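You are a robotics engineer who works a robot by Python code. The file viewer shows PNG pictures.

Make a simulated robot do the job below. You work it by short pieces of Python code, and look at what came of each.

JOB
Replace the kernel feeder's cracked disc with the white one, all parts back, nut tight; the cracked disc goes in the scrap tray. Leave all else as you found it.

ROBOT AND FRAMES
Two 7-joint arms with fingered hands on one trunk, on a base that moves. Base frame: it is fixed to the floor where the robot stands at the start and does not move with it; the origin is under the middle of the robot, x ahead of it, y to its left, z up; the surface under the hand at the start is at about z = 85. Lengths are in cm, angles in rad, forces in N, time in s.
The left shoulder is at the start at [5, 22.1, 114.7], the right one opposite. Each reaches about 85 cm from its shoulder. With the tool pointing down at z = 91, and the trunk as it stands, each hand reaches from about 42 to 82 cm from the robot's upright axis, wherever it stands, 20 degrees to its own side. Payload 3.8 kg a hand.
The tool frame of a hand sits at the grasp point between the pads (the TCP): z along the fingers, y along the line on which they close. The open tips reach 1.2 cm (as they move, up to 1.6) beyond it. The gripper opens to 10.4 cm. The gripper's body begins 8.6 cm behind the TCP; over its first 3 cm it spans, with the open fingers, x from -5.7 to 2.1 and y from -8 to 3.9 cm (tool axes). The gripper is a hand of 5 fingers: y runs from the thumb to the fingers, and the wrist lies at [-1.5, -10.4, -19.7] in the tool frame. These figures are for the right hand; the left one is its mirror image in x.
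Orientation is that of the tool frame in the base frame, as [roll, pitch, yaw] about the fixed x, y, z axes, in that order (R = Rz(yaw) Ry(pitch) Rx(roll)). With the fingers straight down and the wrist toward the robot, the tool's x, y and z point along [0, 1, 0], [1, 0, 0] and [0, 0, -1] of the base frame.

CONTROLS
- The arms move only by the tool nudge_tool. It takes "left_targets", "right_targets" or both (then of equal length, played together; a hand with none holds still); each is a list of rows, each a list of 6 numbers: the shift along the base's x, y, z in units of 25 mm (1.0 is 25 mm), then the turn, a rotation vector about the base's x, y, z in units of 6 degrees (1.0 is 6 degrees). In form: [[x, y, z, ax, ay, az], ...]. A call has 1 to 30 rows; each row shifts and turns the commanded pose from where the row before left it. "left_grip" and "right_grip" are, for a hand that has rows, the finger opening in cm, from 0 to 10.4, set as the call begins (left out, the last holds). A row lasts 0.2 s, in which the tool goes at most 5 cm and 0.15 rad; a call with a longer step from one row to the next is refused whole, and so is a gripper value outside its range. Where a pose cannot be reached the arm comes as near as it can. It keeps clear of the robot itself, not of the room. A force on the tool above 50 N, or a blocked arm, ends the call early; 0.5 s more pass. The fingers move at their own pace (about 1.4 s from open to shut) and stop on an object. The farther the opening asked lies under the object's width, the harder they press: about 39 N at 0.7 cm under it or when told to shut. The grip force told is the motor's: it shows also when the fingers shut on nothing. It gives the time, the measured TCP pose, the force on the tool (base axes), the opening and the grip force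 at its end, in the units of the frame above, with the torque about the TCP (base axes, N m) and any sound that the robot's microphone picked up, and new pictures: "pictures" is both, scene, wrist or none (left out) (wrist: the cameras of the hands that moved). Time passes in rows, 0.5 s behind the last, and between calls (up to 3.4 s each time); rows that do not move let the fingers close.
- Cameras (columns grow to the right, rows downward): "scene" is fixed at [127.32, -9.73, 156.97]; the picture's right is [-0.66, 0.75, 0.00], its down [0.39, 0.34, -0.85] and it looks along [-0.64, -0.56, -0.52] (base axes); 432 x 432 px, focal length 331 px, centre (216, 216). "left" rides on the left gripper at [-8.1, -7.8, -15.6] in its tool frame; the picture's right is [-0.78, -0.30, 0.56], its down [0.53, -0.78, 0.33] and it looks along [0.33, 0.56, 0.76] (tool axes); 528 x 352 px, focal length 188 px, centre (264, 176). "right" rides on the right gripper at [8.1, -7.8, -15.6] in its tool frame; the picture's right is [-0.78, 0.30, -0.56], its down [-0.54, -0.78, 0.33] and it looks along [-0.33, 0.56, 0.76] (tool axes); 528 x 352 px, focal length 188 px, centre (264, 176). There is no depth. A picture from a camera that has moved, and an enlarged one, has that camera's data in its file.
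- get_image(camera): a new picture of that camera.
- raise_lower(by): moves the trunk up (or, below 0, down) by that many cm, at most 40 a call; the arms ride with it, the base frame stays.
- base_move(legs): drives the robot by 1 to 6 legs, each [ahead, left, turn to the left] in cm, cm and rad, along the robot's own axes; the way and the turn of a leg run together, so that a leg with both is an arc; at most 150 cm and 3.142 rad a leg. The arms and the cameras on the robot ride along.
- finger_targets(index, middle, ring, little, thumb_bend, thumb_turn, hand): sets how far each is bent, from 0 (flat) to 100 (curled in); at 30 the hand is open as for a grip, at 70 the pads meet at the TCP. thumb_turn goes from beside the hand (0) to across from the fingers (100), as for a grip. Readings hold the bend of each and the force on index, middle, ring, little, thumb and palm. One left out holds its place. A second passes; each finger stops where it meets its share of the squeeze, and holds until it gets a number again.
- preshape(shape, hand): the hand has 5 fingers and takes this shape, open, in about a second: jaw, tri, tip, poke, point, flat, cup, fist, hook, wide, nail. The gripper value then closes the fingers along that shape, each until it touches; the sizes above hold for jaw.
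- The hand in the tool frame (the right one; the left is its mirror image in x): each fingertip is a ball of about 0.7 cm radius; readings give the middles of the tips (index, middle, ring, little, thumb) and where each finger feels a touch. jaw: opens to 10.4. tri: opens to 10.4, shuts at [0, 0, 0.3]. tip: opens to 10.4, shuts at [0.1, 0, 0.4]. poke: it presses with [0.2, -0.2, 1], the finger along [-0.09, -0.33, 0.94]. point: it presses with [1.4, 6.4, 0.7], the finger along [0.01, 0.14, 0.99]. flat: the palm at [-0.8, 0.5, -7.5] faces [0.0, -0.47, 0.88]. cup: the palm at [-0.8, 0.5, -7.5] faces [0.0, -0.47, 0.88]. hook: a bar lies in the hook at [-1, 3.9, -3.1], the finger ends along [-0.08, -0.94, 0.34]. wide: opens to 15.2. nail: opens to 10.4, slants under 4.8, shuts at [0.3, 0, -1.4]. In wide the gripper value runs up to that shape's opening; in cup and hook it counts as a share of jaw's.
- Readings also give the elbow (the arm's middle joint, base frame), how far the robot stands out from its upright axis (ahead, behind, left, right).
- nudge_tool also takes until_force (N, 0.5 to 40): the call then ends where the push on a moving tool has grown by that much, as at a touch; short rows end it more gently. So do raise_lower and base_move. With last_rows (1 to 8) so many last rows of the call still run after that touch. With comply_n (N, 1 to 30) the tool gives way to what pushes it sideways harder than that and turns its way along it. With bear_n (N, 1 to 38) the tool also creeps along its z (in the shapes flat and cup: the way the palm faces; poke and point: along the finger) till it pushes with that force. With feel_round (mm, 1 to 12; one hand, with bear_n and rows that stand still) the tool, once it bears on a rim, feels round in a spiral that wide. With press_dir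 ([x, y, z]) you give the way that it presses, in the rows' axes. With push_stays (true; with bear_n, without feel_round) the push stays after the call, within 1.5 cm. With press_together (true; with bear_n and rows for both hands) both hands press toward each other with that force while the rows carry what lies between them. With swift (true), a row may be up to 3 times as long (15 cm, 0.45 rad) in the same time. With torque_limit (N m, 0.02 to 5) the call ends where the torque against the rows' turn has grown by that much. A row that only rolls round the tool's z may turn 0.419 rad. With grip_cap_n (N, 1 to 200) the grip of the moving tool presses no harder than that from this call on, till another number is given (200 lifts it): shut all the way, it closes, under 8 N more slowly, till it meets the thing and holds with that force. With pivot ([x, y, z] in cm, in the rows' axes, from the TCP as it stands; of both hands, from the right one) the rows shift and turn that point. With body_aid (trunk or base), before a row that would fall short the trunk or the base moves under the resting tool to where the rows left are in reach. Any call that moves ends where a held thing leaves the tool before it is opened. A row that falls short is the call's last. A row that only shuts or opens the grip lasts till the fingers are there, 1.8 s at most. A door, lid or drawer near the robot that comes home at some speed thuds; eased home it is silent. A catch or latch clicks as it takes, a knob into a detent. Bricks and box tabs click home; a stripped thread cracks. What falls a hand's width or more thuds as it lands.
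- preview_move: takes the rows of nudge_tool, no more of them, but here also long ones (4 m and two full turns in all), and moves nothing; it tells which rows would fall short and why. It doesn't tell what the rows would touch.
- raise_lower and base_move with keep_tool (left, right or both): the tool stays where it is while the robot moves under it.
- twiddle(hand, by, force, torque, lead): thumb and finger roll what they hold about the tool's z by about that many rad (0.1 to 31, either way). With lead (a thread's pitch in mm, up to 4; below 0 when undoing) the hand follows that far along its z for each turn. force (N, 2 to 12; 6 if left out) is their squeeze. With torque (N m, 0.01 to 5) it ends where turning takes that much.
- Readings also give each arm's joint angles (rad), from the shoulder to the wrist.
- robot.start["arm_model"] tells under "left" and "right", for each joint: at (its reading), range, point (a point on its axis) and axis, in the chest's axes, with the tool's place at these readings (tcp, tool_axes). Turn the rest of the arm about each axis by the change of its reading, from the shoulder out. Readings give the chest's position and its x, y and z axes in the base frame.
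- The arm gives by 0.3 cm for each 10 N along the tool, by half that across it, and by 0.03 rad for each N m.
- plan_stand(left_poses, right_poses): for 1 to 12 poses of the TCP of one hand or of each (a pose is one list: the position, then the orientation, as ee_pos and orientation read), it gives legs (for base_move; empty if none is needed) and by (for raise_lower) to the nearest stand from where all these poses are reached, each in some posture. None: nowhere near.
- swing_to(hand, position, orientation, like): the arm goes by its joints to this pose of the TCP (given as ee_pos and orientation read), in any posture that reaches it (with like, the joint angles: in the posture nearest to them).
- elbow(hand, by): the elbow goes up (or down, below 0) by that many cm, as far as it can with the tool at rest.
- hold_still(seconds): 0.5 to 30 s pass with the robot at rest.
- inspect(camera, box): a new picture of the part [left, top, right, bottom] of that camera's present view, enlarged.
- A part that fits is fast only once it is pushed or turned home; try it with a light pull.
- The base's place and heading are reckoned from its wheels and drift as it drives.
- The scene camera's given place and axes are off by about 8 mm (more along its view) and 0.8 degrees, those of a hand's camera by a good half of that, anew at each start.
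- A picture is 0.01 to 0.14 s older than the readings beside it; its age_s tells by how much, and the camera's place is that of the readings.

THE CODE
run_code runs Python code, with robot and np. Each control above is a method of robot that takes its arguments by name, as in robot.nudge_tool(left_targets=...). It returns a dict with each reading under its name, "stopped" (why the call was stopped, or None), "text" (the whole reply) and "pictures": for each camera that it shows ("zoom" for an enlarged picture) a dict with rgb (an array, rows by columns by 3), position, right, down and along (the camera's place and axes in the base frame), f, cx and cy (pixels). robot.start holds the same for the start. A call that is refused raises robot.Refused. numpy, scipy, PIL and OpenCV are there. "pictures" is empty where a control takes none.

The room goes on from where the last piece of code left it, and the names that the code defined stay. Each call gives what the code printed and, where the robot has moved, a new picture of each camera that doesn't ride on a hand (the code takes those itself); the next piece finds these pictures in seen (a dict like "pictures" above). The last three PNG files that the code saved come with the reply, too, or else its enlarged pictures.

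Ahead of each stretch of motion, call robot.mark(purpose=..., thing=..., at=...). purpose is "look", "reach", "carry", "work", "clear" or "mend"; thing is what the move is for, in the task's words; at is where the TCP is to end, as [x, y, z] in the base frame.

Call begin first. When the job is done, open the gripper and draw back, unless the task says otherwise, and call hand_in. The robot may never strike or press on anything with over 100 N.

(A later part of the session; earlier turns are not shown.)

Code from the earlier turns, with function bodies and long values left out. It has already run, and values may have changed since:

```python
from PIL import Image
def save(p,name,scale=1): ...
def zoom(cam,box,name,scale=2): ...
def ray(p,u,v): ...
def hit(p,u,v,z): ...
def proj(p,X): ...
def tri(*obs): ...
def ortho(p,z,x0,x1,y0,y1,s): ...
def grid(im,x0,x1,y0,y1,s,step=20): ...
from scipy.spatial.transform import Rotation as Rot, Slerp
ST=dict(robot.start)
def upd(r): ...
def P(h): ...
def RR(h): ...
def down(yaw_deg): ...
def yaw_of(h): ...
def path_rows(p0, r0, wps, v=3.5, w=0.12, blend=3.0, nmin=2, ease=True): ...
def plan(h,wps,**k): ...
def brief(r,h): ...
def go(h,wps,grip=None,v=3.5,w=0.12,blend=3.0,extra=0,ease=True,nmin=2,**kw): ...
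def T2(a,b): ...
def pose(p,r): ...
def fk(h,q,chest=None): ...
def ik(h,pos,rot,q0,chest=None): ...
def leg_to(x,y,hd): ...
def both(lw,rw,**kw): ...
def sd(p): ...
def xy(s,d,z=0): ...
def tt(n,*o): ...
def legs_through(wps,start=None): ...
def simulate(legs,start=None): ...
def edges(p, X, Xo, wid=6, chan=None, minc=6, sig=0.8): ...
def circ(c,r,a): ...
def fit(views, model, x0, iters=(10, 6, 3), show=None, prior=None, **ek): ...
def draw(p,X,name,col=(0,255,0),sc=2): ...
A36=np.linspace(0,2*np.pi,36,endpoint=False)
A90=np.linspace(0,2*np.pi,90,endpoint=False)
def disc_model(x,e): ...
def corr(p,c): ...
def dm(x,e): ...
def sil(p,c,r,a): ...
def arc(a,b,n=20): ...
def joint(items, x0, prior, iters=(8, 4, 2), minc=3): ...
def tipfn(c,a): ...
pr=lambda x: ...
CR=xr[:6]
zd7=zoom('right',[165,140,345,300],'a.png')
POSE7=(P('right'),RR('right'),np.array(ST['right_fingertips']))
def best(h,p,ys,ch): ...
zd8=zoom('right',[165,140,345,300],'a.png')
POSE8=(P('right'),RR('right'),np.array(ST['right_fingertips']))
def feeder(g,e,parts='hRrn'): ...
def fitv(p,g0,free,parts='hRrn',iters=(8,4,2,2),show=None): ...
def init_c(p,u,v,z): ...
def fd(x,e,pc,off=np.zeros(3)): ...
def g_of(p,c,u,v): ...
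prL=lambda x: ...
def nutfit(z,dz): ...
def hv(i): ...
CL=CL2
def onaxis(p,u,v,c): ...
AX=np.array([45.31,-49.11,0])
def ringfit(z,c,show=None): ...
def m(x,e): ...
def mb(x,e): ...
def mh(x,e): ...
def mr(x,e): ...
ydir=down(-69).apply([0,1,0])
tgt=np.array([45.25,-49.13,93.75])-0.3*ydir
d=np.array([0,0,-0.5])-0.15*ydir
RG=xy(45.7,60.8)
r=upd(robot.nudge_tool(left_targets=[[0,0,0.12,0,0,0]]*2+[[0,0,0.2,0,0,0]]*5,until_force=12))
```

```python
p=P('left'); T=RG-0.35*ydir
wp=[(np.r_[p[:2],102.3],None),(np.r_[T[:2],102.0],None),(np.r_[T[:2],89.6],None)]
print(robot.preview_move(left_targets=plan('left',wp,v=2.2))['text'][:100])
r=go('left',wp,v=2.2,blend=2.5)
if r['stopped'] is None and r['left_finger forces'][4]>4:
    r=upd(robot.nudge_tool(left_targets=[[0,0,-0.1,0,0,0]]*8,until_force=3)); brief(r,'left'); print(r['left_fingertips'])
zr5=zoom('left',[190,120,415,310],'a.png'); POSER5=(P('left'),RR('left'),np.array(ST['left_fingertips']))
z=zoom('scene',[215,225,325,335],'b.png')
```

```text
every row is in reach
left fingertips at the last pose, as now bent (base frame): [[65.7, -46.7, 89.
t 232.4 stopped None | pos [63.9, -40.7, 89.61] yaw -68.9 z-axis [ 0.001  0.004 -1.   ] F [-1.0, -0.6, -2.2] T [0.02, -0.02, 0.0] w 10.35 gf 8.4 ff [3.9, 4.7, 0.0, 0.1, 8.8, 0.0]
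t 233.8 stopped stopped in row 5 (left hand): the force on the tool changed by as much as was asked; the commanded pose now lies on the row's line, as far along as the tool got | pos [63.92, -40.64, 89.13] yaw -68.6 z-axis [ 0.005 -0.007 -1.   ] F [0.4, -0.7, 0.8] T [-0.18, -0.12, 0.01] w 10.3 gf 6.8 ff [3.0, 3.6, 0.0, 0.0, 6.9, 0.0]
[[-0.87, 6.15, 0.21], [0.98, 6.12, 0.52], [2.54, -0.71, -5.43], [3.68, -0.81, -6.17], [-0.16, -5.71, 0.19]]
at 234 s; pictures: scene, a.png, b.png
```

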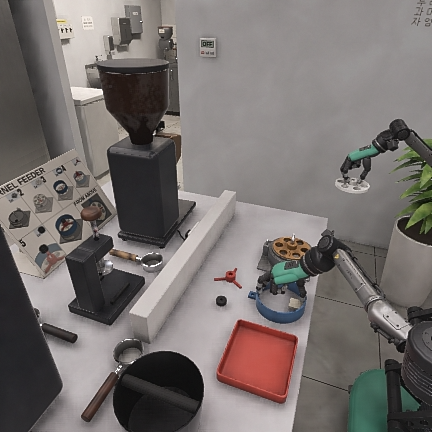

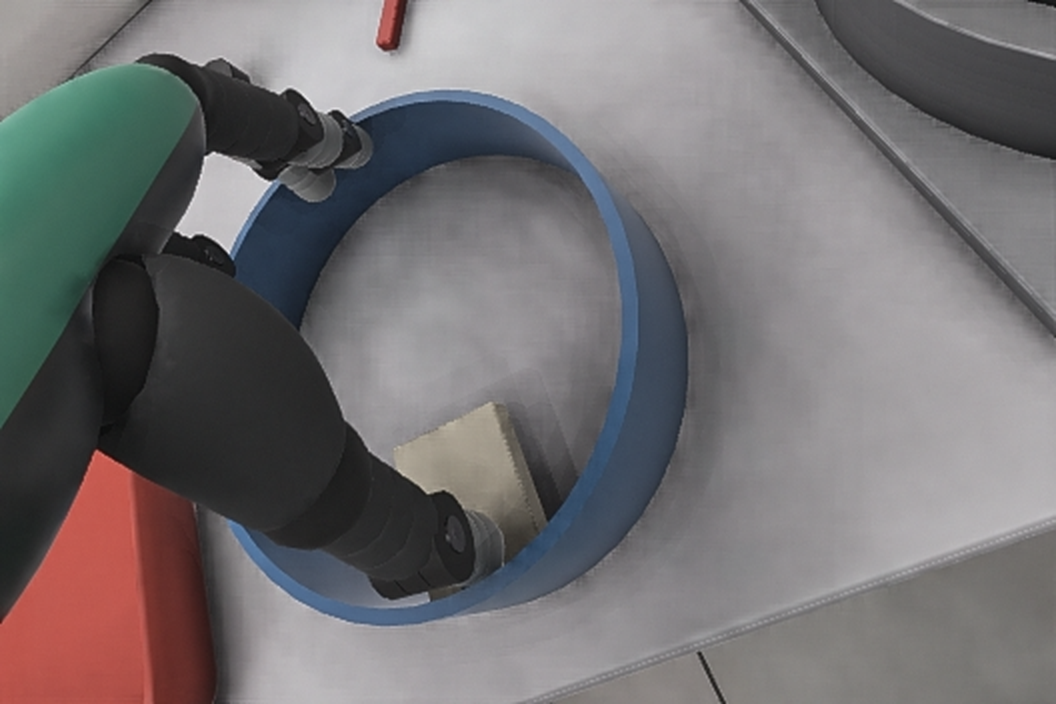

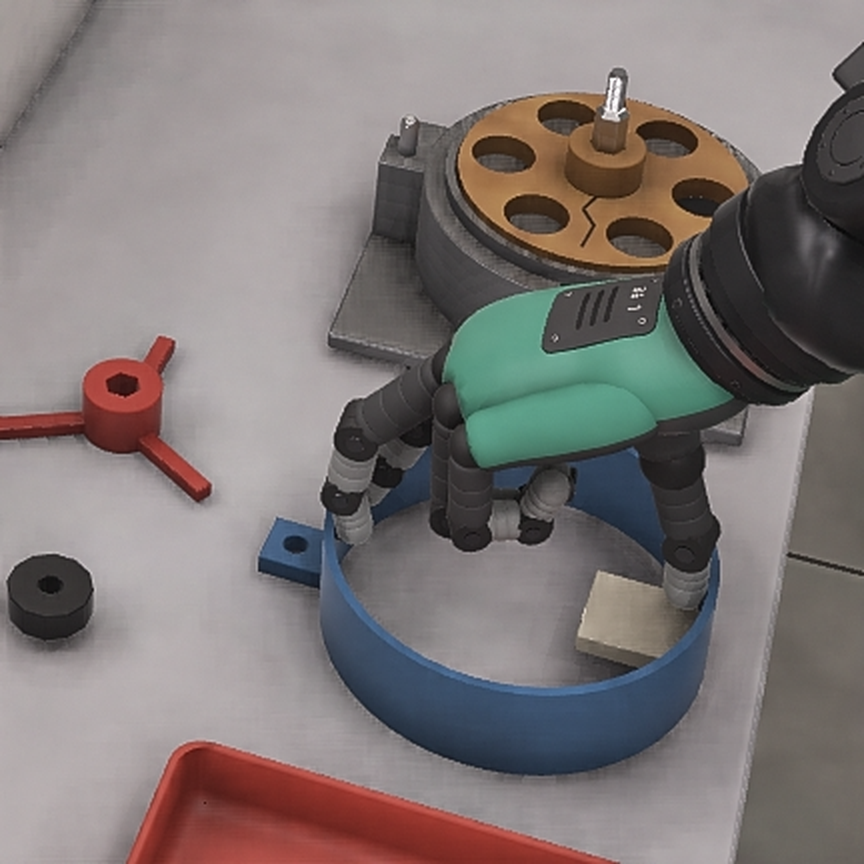

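```python
robot.mark(purpose='clear',thing='ring (blue)',at=[63.9,-40.7,95])
r=upd(robot.nudge_tool(left_targets=[[0,0,-0.04,0,0,0],[0]*6],left_grip=8.0)); brief(r,'left')
zr6=zoom('left',[190,120,415,310],'c.png'); POSER6=(P('left'),RR('left'),np.array(ST['left_fingertips']))
robot.mark(purpose='reach',thing='cracked disc',at=[45.3,-49.1,92.65])
p=P('left')
wp=[(p+[0,0,7],None),(np.r_[p[:2]*0.6+AX[:2]*0.4,101],down(-76)),(AX+[0,0,101],down(-85)),(AX+[0,0,95.5],None)]
r=go('left',wp,grip=4.7,v=3,blend=2,extra=1); print(r['left_fingertips'])
zc1=zoom('left',[205,140,415,300],'a.png'); POSEC1=(P('left'),RR('left'),np.array(ST['left_fingertips']))
pc=corr(zc1,CL); gC1=fitv(pc,[45.27,-49.1,91.28,0.891,2.9,7,6.68,1.55,1.56],[0,1,2,3,7],parts='hn',iters=(8,5,3,2,2),show='b.png')
```

```text
t 234.4 stopped None | pos [63.92, -40.56, 89.02] yaw -68.8 z-axis [ 0.003 -0.004 -1.   ] F [1.1, 0.3, -0.2] T [-0.02, 0.01, 0.02] w 8.83 gf 0.0 ff [0.1, 0.0, 0.0, 0.1, 0.1, 0.0]
t 237.5 stopped None | pos [45.48, -49.06, 95.45] yaw -85.0 z-axis [-0.003  0.008 -1.   ] F [0.2, 0.8, 0.2] T [-0.01, 0.0, -0.03] w 4.68 gf 0.1 ff [0.0, 0.0, 0.1, 0.0, 0.0, 0.0]
[[-0.87, 3.03, 0.39], [0.94, 3.03, 0.27], [2.54, -0.71, -5.43], [3.69, -0.81, -6.16], [-0.02, -3.17, 0.29]]
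fit [ 45.305 -49.094  91.324   0.893   1.598] n 226 med 0.17
at 238 s; pictures: scene, c.png, a.png, b.png
```

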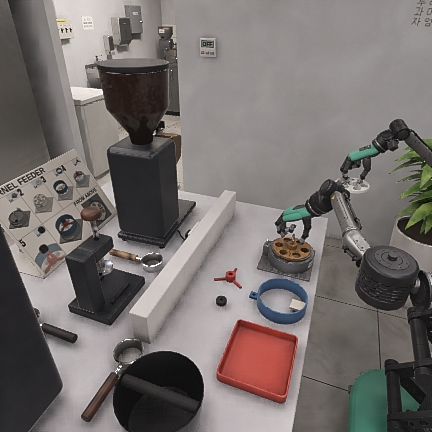

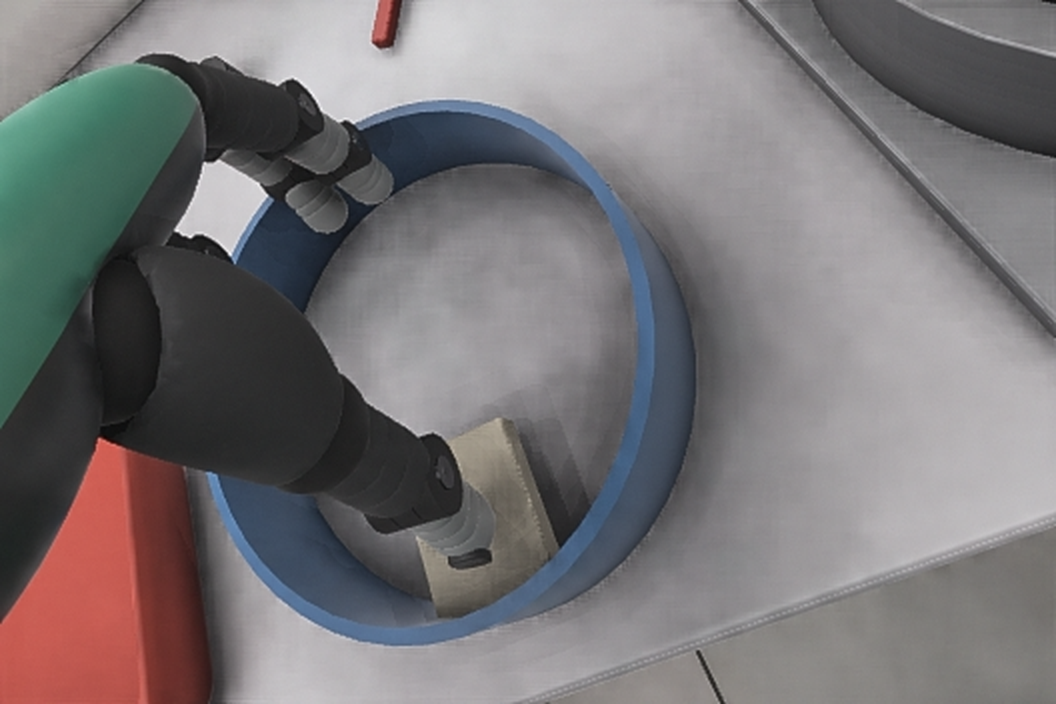

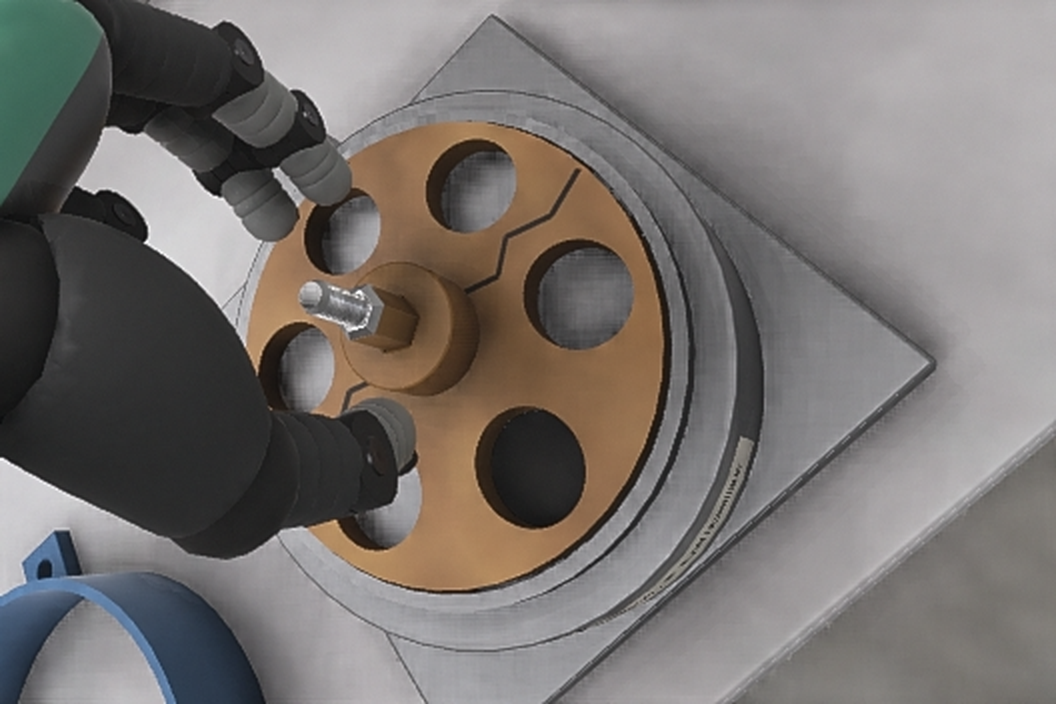

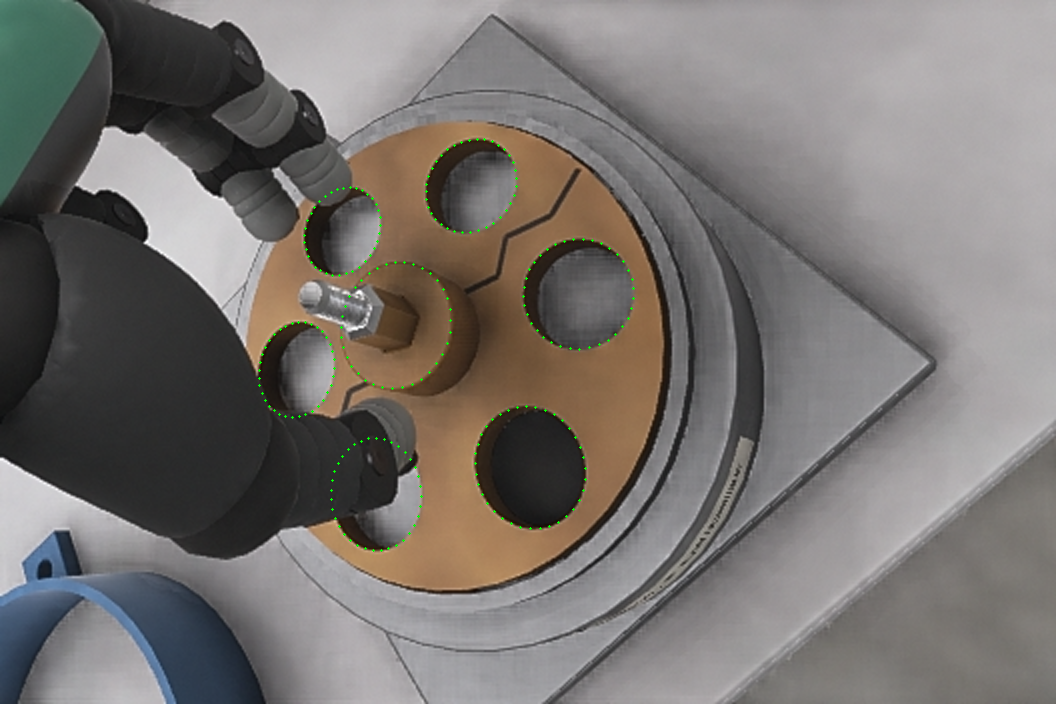

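```python
zrr=zoom('right',[0,0,170,125],'c.png')
r=go('left',[(np.array([45.3,-49.08,92.68]),down(-85))],v=1.2,until_force=5)
r=upd(robot.nudge_tool(left_targets=[[0]*6]*4,left_grip=0,grip_cap_n=22)); brief(r,'left'); print(r['left_fingertips'],r.get('left_mean force'))
zc2=zoom('left',[205,140,415,300],'a.png'); POSEC2=(P('left'),RR('left'),np.array(ST['left_fingertips']))
TR=xy(65.8,61.7)
robot.mark(purpose='carry',thing='cracked disc',at=[float(TR[0]),float(TR[1]),88.2])
if min(r['left_finger forces'][0],r['left_finger forces'][1])>2:
    p=P('left')
    r=go('left',[(p+[0,0,7.6],None)],v=1.0,until_force=12)
zc3=zoom('left',[205,140,415,300],'b.png'); POSEC3=(P('left'),RR('left'),np.array(ST['left_fingertips']))
```

```text
t 239.1 stopped None | pos [45.15, -49.17, 92.63] yaw -84.9 z-axis [ 0.003 -0.001 -1.   ] F [0.2, -0.1, 0.8] T [-0.01, 0.0, 0.01] w 4.68 gf 0.1 ff [0.1, 0.1, 0.0, 0.0, 0.0, 0.1]
t 241.6 stopped None | pos [45.15, -49.16, 92.68] yaw -84.9 z-axis [ 0.005 -0.003 -1.   ] F [-0.7, 0.3, 0.6] T [0.01, 0.01, 0.03] w 2.29 gf 16.1 ff [6.7, 9.0, 0.0, 0.2, 13.5, 0.1]
[[-0.79, 1.56, 0.4], [0.78, 1.68, 0.45], [2.49, -0.71, -6.34], [3.6, -0.83, -6.8], [-0.02, -2.26, 0.33]] [0.01, -0.07, 0.22]
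t 245.1 stopped None | pos [45.13, -49.13, 100.24] yaw -84.9 z-axis [ 0.003 -0.003 -1.   ] F [-0.5, 0.2, -1.6] T [0.01, 0.0, -0.03] w 2.12 gf 22.2 ff [7.3, 12.1, 0.0, 0.0, 18.7, 0.1]
at 245 s; pictures: scene, c.png, a.png, b.png
```

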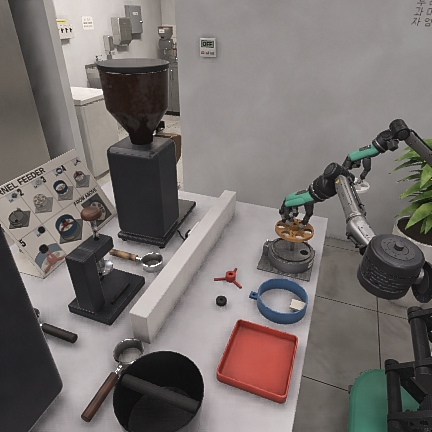

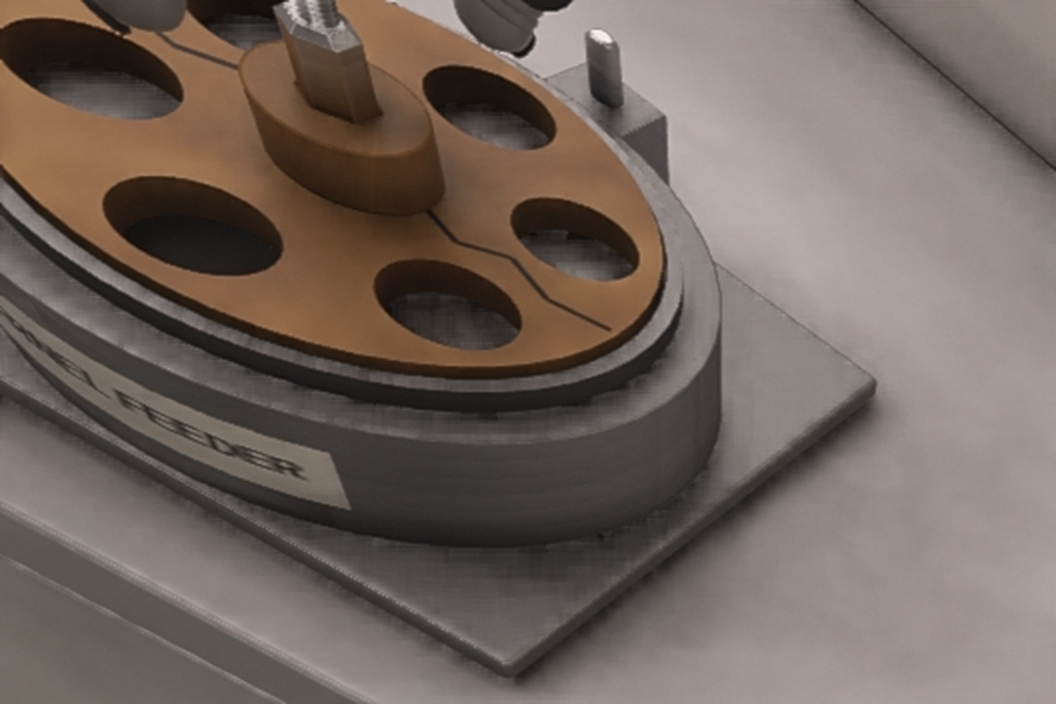

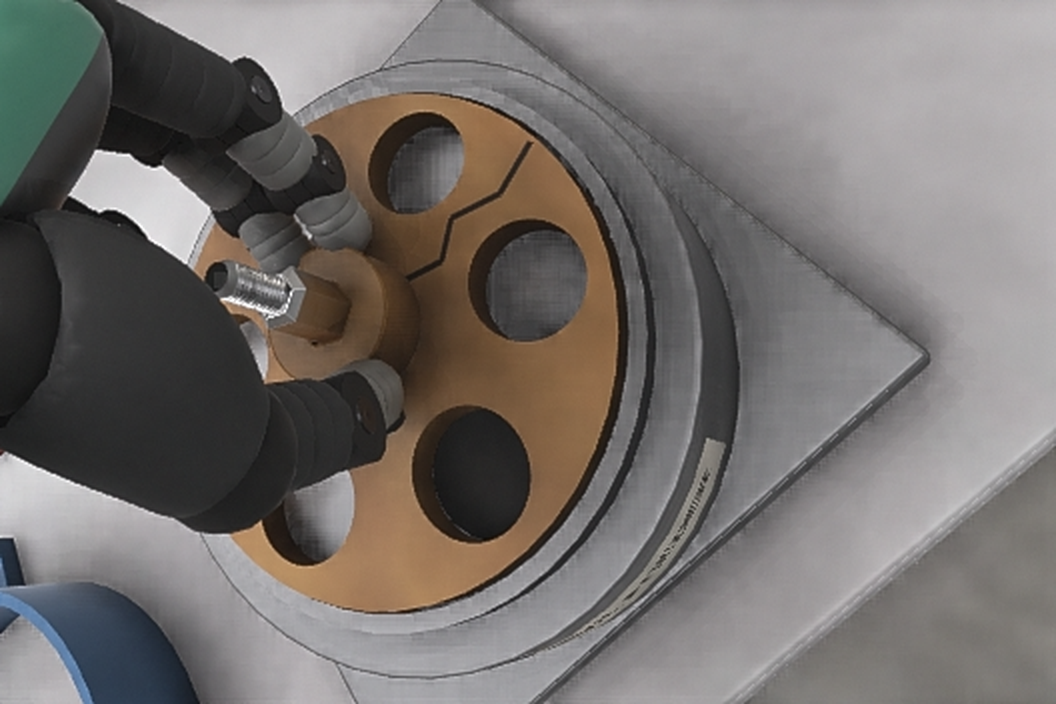

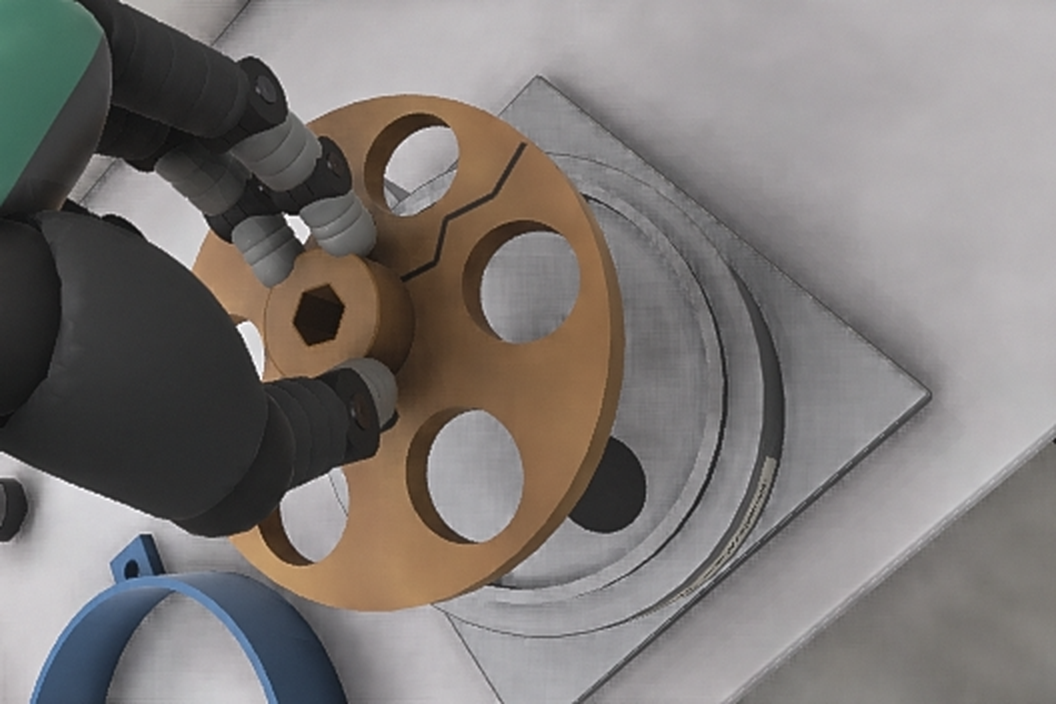

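```python
p=P('left'); TR=np.array([83.4,-34.7,0])
wp=[(p+[4,1.5,0.6],None),(TR+[-5,-2,98],down(-80)),(TR+[0,0,94],down(-80)),(TR+[0,0,91],None)]
print(robot.preview_move(left_targets=plan('left',wp,v=3.2))['text'][:100])
r=go('left',wp,v=3.2,blend=2.5,pictures='wrist')
Lt=corr(r['pictures']['left'],CL)
Image.fromarray(grid(ortho(Lt,87.4,68,98,-50,-20,25),68,98,-50,-20,25,5)).save('a.png')
z=zoom('scene',[200,290,320,410],'b.png')
```

```text
every row is in reach
left fingertips at the last pose, as now bent (base frame): [[82.8, -36.3, 90.
t 248.8 stopped None | pos [83.44, -34.73, 90.94] yaw -80.4 z-axis [ 0.001 -0.    -1.   ] F [-0.4, -0.7, -1.3] T [0.01, 0.0, -0.03] w 2.05 gf 22.4 ff [10.8, 15.2, 0.0, 0.0, 19.6, 0.0]
at 249 s; pictures: scene, a.png, b.png
```

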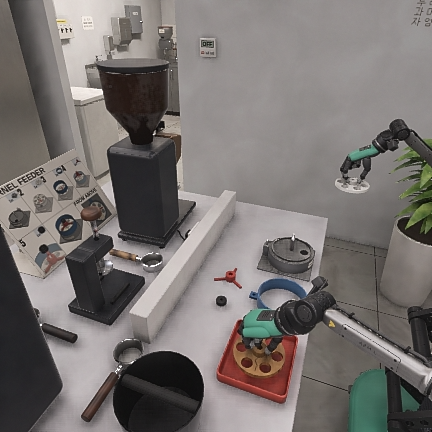

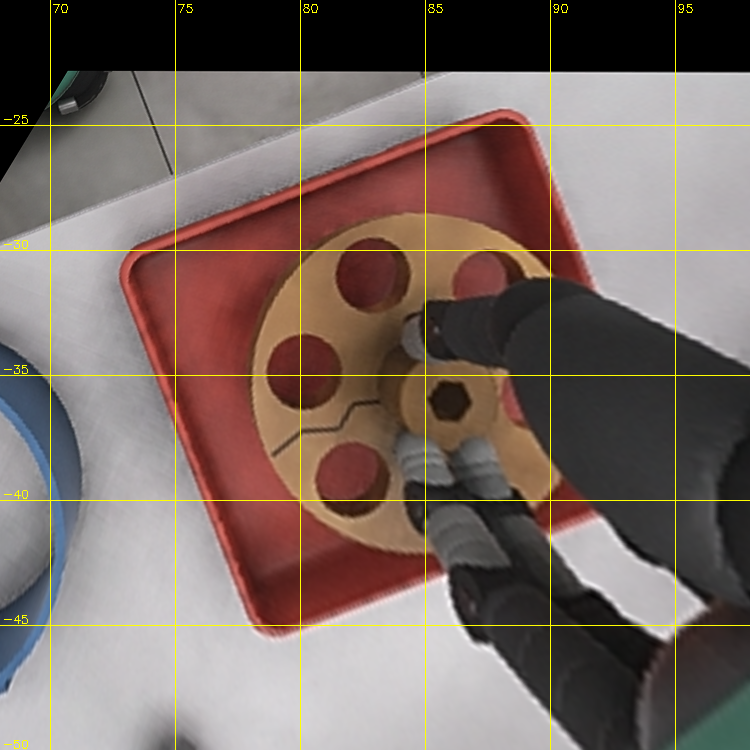

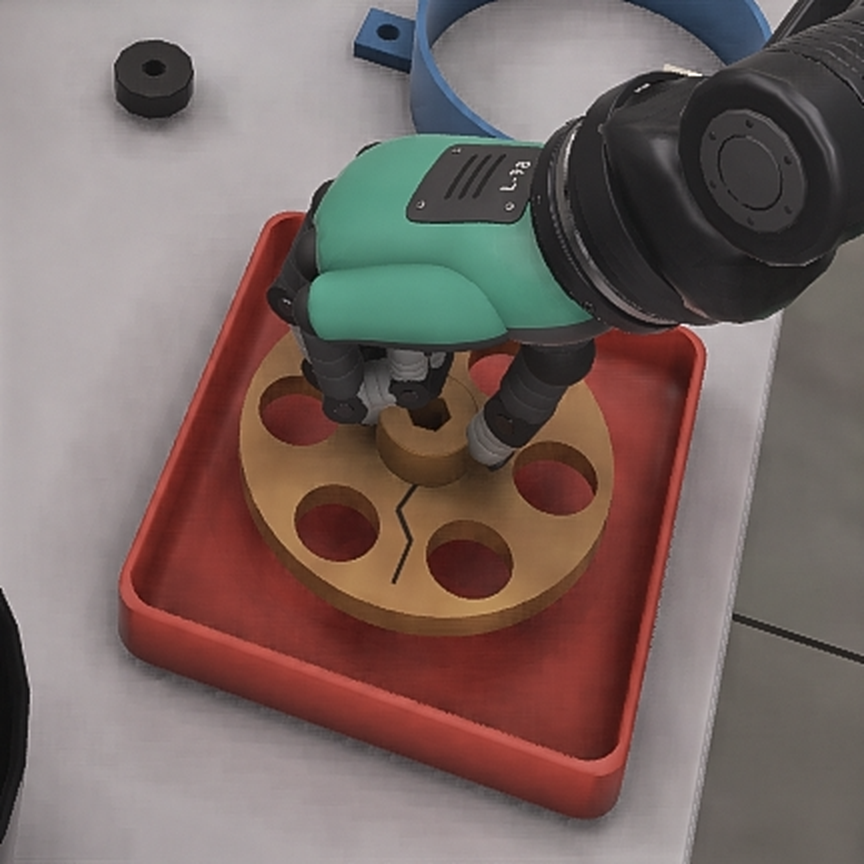

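```python
r=upd(robot.nudge_tool(left_targets=[[0,0,-0.4,0,0,0]]*2+[[0,0,-0.12,0,0,0]]*8,until_force=3.5)); brief(r,'left')
if r['stopped']:
    robot.mark(purpose='clear',thing='cracked disc',at=[81,-35.5,93.5])
    p=P('left')
    rows=[[0]*6]*3+plan('left',[(p+[0,0,3.5],None),(p+[-2.5,-0.9,5.3],down(-76))],v=2.2,blend=1.5)
    r=upd(robot.nudge_tool(left_targets=rows,left_grip=8.0)); brief(r,'left')
z=zoom('scene',[200,290,320,410],'b.png')
zs20=zoom('scene',[253,215,325,287],'a.png')
zr20=zoom('right',[0,0,170,125],'c.png')
zd20=zoom('right',[165,140,345,300],'d.png'); POSE20=(P('right'),RR('right'),np.array(ST['right_fingertips']))
import os; os.remove('d.png')
```

```text
t 251.2 stopped stopped in row 7 (left hand): the force on the tool changed by as much as was asked; the commanded pose now lies on the row's line, as far along as the tool got | pos [83.47, -34.85, 88.06] yaw -80.4 z-axis [ 0.001 -0.    -1.   ] F [0.3, -0.2, -0.5] T [-0.01, -0.04, -0.01] w 2.02 gf 22.0 ff [10.6, 13.9, 0.1, 0.0, 18.9, 0.1]
t 254.3 stopped None | pos [81.05, -35.62, 93.49] yaw -75.8 z-axis [-0.001 -0.002 -1.   ] F [-0.5, 0.1, -0.8] T [-0.01, 0.05, -0.05] w 8.09 gf 0.0 ff [0.0, 0.1, 0.0, 0.1, 0.0, 0.0]
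at 254 s; pictures: scene, b.png, a.png, c.png
```

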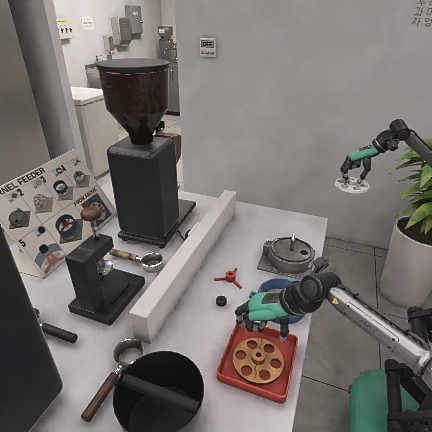

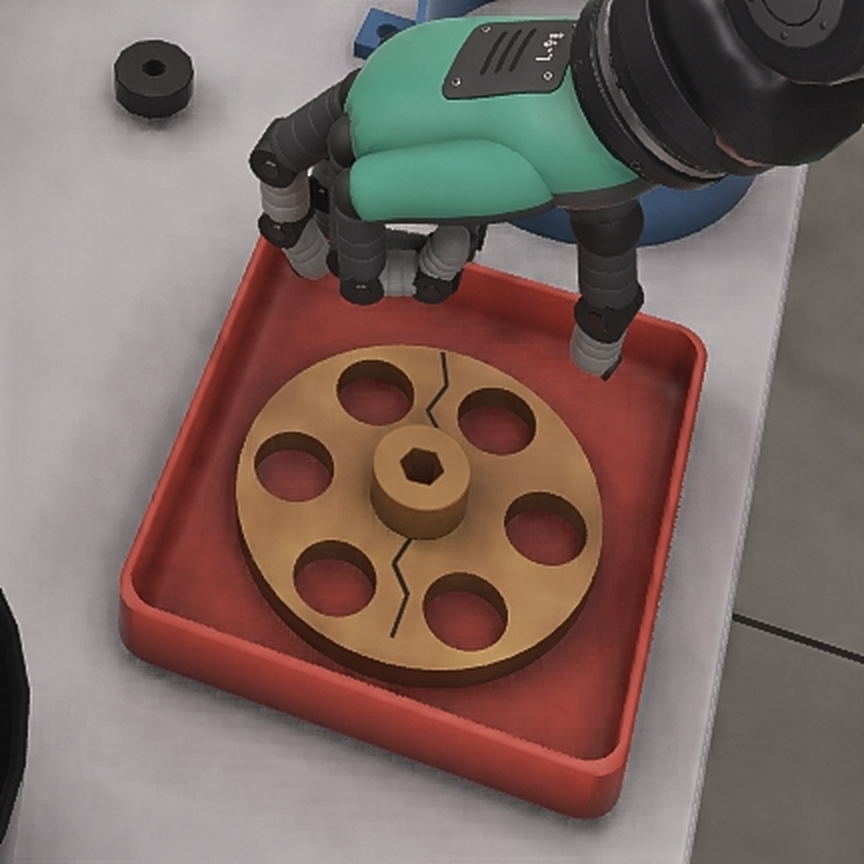

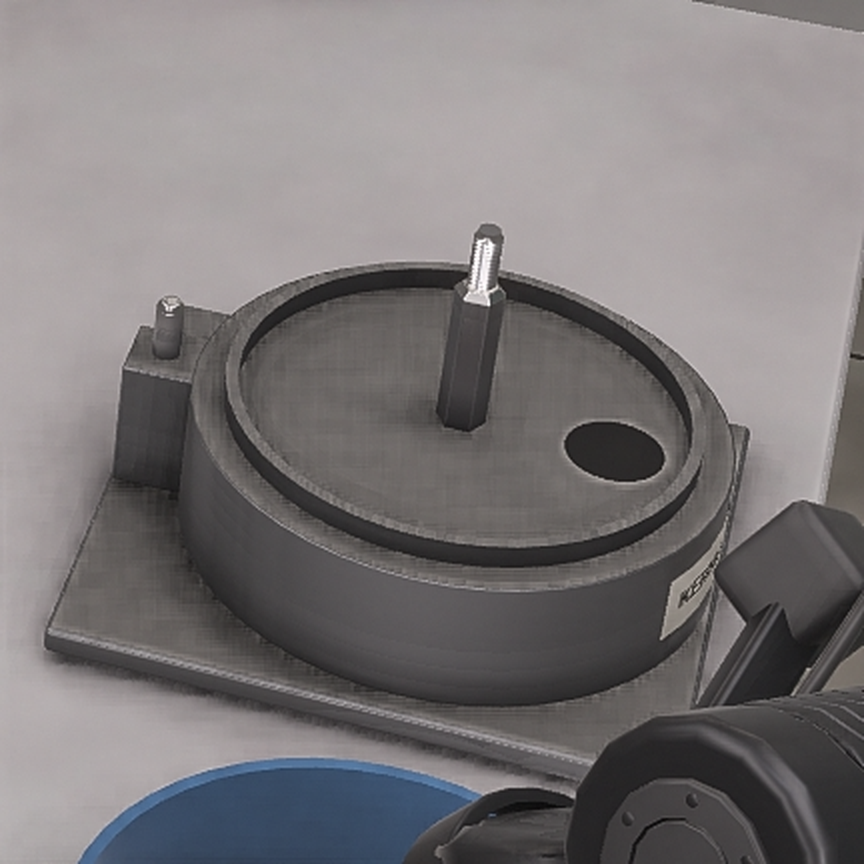

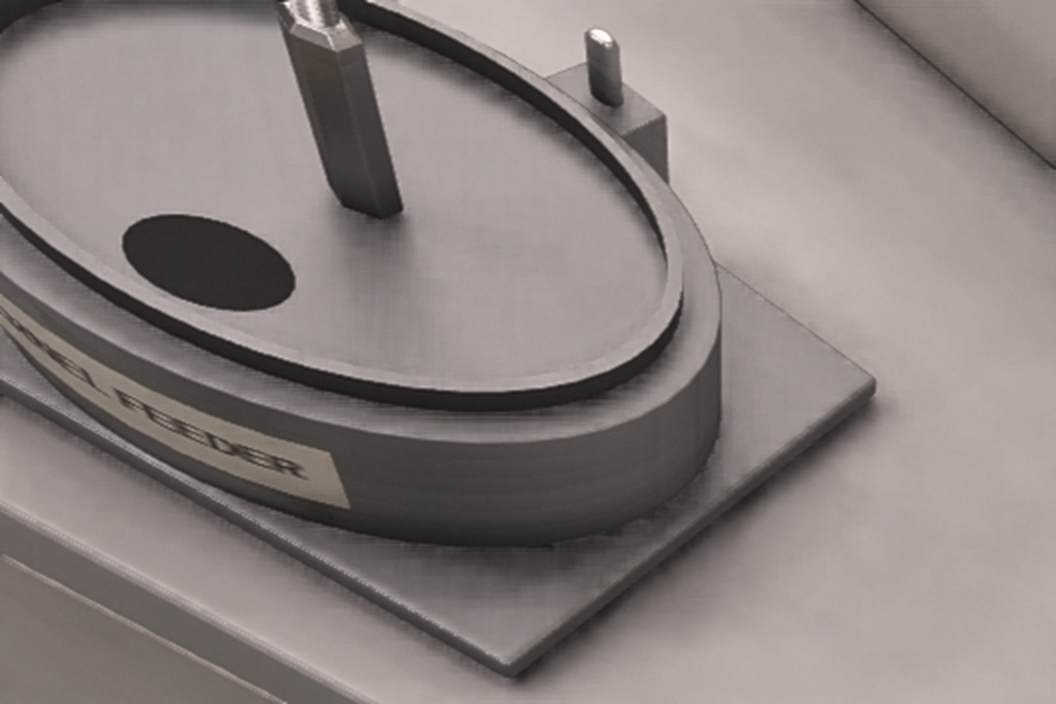

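```python
def disc6(x,e,holes=range(6),outer=A90,hub=A36):
    pts=[circ([0,0,0],6.02,outer+e)]+[circ([4.2*np.cos(j*np.pi/3),4.2*np.sin(j*np.pi/3),0],1.335,A36+e) for j in holes]+[circ([0,0,1.57],1.565,hub+e)]
    return x[:3]+Rot.from_euler('zxy',x[3:6]).apply(np.vstack(pts))
pc=corr(zd20,CR); p20,r20=POSE20[0],POSE20[1]
ang0=np.radians(-6.2-5.2+yaw_of('right')-2)
c0=hit(pc,565/2,327/2,p20[2]+0.2)
xw=fit([pc],disc6,[c0[0],c0[1],p20[2]-1.4,ang0,0,0],iters=(12,8,4,2,2),minc=3,show='a.png')
def rel(x,p,r):
    Rw=Rot.from_euler('zxy',x[3:6]); return r.inv().apply(x[:3]-p), r.inv()*Rw
wt,wR=rel(xw,p20,r20); print('disc in tool',wt.round(2),'axis',wR.apply([0,0,1]).round(3),'ang rel yaw',np.degrees(xw[3])-yaw_of('right'))
for z_,ps in [(zd7,POSE7),(zd8,POSE8)]:
    Rw=ps[1]*wR; x0=np.r_[ps[0]+ps[1].apply(wt),Rw.as_euler('zxy')]
    x_=fit([corr(z_,CR)],disc6,x0,iters=(12,8,4,2,2),minc=3); a,b=rel(x_,ps[0],ps[1]); print(a.round(2),b.apply([0,0,1]).round(3))
pc=corr(zrr,CR); c0=hit(pc,335/2,95/2,92.85); print(c0)
gR=fitv(pc,[c0[0],c0[1],91.28,0.891,2.9,7,6.68,1.57,1.565],[0,1,2,3],parts='hn',iters=(12,8,4,2,2),show='b.png')
```

```text
fit [ 9.69600e+00 -4.59360e+01  1.02948e+02 -1.32500e+00  1.30000e-02
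  1.70000e-02] n 247 med 0.2
disc in tool [ 0.12 -0.09  1.12] axis [ 0.012  0.022 -1.   ] ang rel yaw -6.352509377316849
fit [ 5.1521e+01 -1.2755e+02  8.6113e+01 -6.8000e-02 -4.0000e-03  2.0000e-03] n 248 med 0.13
[-0.08 -0.32  1.47] [ 0.004  0.002 -1.   ]
fit [ 3.29450e+01 -1.15523e+02  1.02804e+02  1.07000e-01 -7.00000e-03
  5.00000e-03] n 242 med 0.18
[ 0.07 -0.22  1.23] [ 0.005  0.011 -1.   ]
[ 45.34231085 -48.81417441  92.85      ]
fit [ 45.345 -48.877  91.144   0.898] n 216 med 0.15
at 254 s; pictures: a.png, b.png
```

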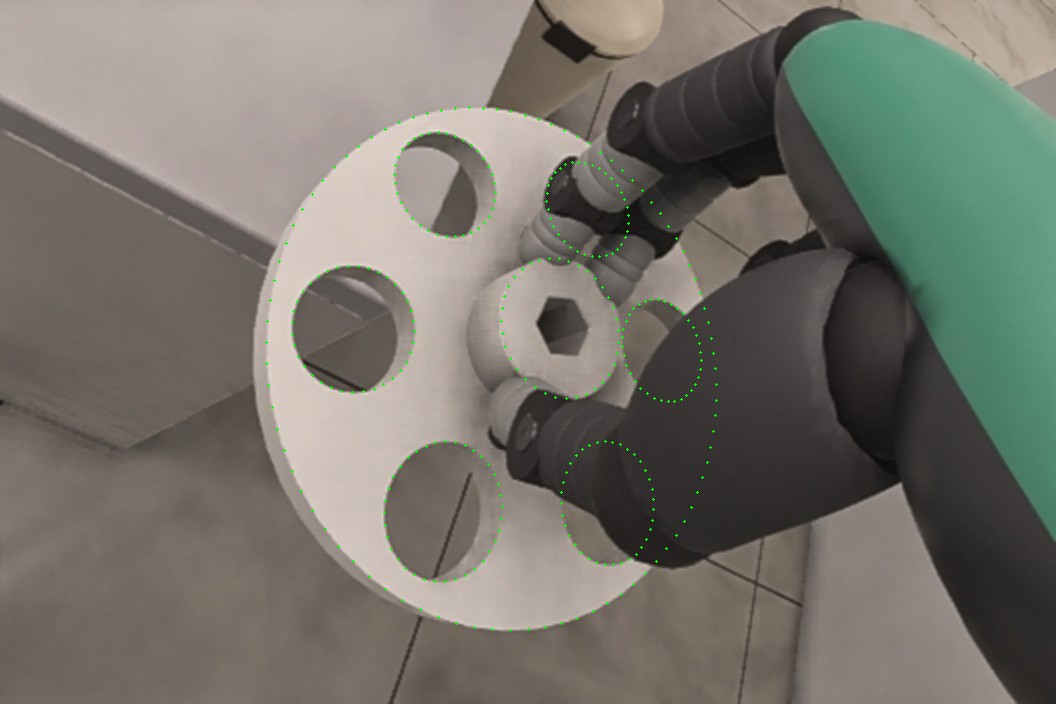

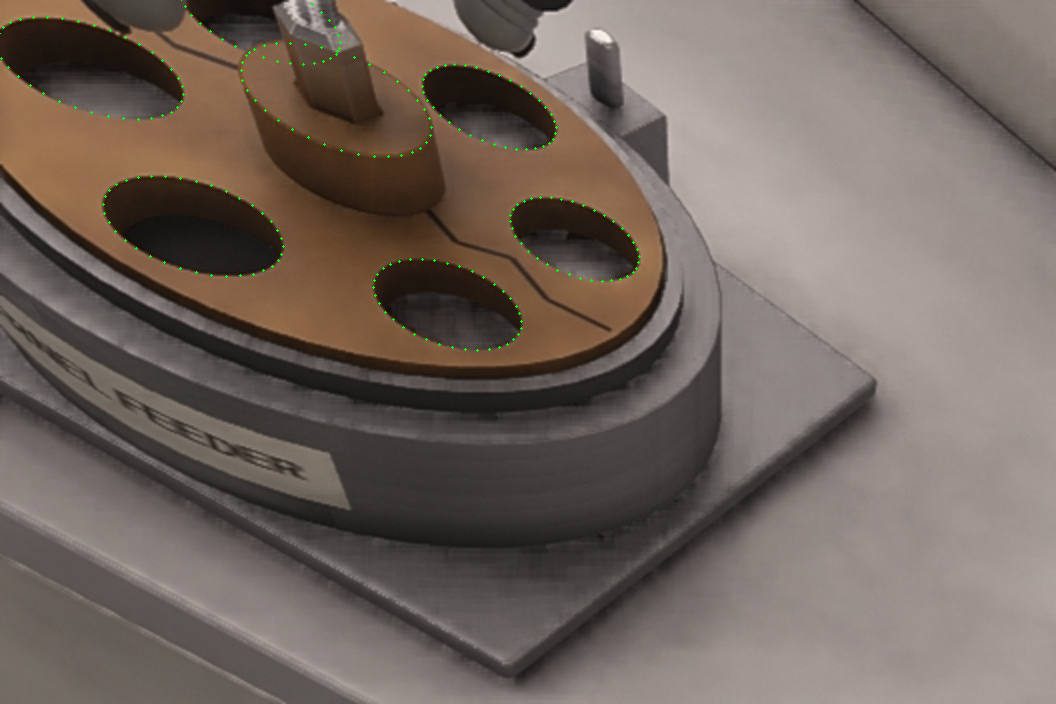

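```python
Rt=Rot.from_euler('z',51.2-120,degrees=True)*wR.inv()
print(Rt.apply([0,1,0]).round(3),Rt.apply([0,0,1]).round(3))
AXR=np.array([45.32,-49.0,0])
tg=AXR+[0,0,98.6]-Rt.apply([0.08,-0.08,1.2])
wp=[(tg+[-6,0.5,3.5],Rt),(tg+[0,0,1.5],None),(tg,None)]
print(tg,robot.preview_move(right_targets=plan('right',wp))['text'][:100])
robot.mark(purpose='carry',thing='white disc',at=[45.3,-49.0,92.5])
r=go('right',wp,v=3.2,blend=2,extra=2); print(r['right_joint angles'])
zw1=zoom('right',[130,130,345,310],'a.png'); POSEW1=(P('right'),RR('right'),np.array(ST['right_fingertips']))
zsw1=zoom('scene',[255,203,327,275],'b.png')
```

```text
[ 0.462 -0.886  0.022] [ 0.021 -0.014 -1.   ]
[ 45.26118251 -49.09137996  99.80041252] every row is in reach
right fingertips at the last pose, as now bent (base frame): [[46.9, -50.2, 99
t 257.4 stopped None | pos [45.22, -49.19, 99.86] yaw -62.6 z-axis [ 0.023 -0.011 -1.   ] F [-0.2, 0.2, -1.7] T [-0.01, -0.02, 0.0] w 2.14 gf 22.0 ff [13.5, 9.7, 0.0, 0.1, 19.8, 0.0]
[-0.801, 2.531, 0.983, 1.874, 1.358, -0.92, 1.239]
at 257 s; pictures: scene, a.png, b.png
```

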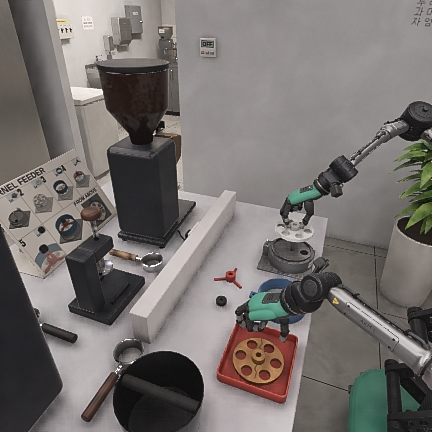

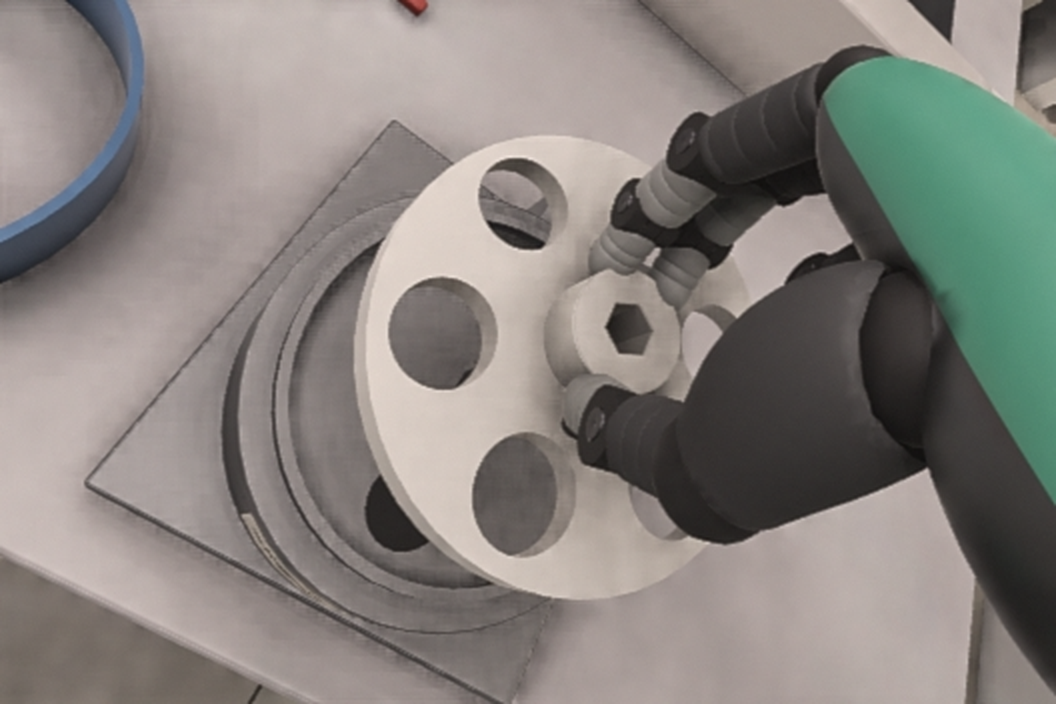

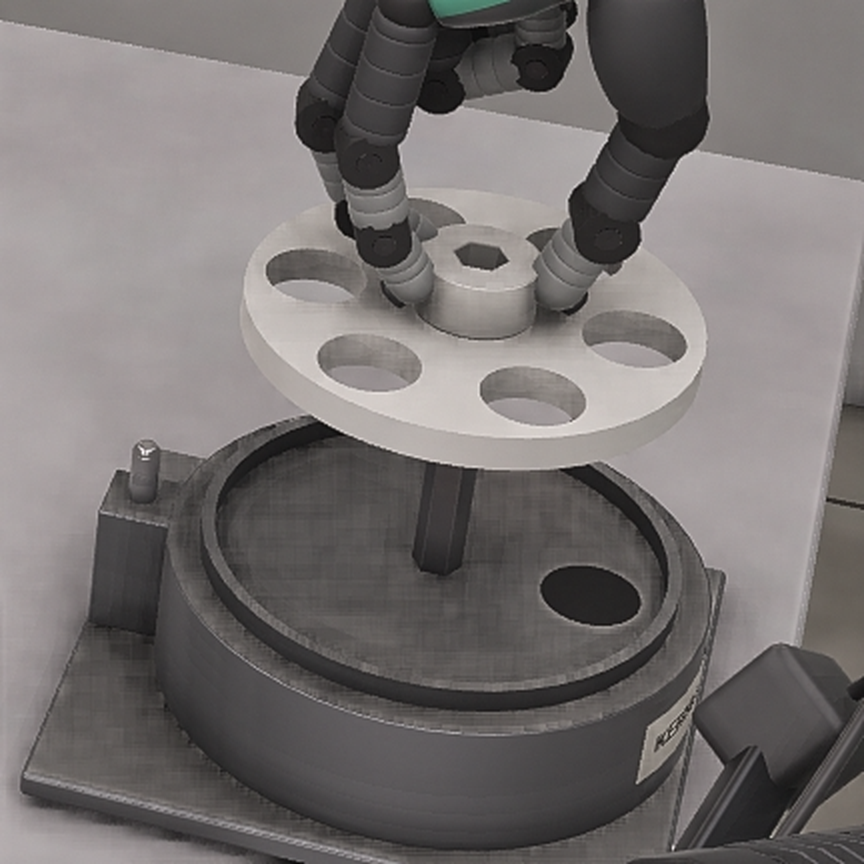

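```python
# housing sizes from the right camera's side view, scaled by the cracked disc seen from the same pose
pc=corr(zr20,CR); c=gR[:3]
def hs(x,e,c): # lip top z, lip outer r, lip inner r, floor z, housing r
    return np.vstack([circ([c[0],c[1],c[2]+x[0]],x[1],arc(120,250,40)+e),circ([c[0],c[1],c[2]+x[0]],x[2],arc(250,380,40)+e),circ([c[0],c[1],c[2]+x[3]],x[1],arc(140,240,30)+e),circ([c[0],c[1],c[2]+x[3]],x[2],arc(290,380,30)+e),circ([c[0],c[1],c[2]+x[3]],x[4],arc(140,260,40)+e)])
xh=fit([pc],lambda x,e: hs(x,e,c),[-0.38,6.55,6.12,-1.0,7.39],iters=(4,3,2,2),minc=2,show='a.png')
Image.fromarray(grid(ortho(zs20,90.3,35,53,-57,-39,48),35,53,-57,-39,48,2)).save('b.png')
Image.fromarray(grid(ortho(corr(zw1,CR),90.2,35,55,-59,-39,44),35,55,-59,-39,44,2)).save('c.png')
```

```text
fit [-0.302  6.485  6.123 -0.994  7.37 ] n 144 med 0.17
at 257 s; pictures: a.png, b.png, c.png
```

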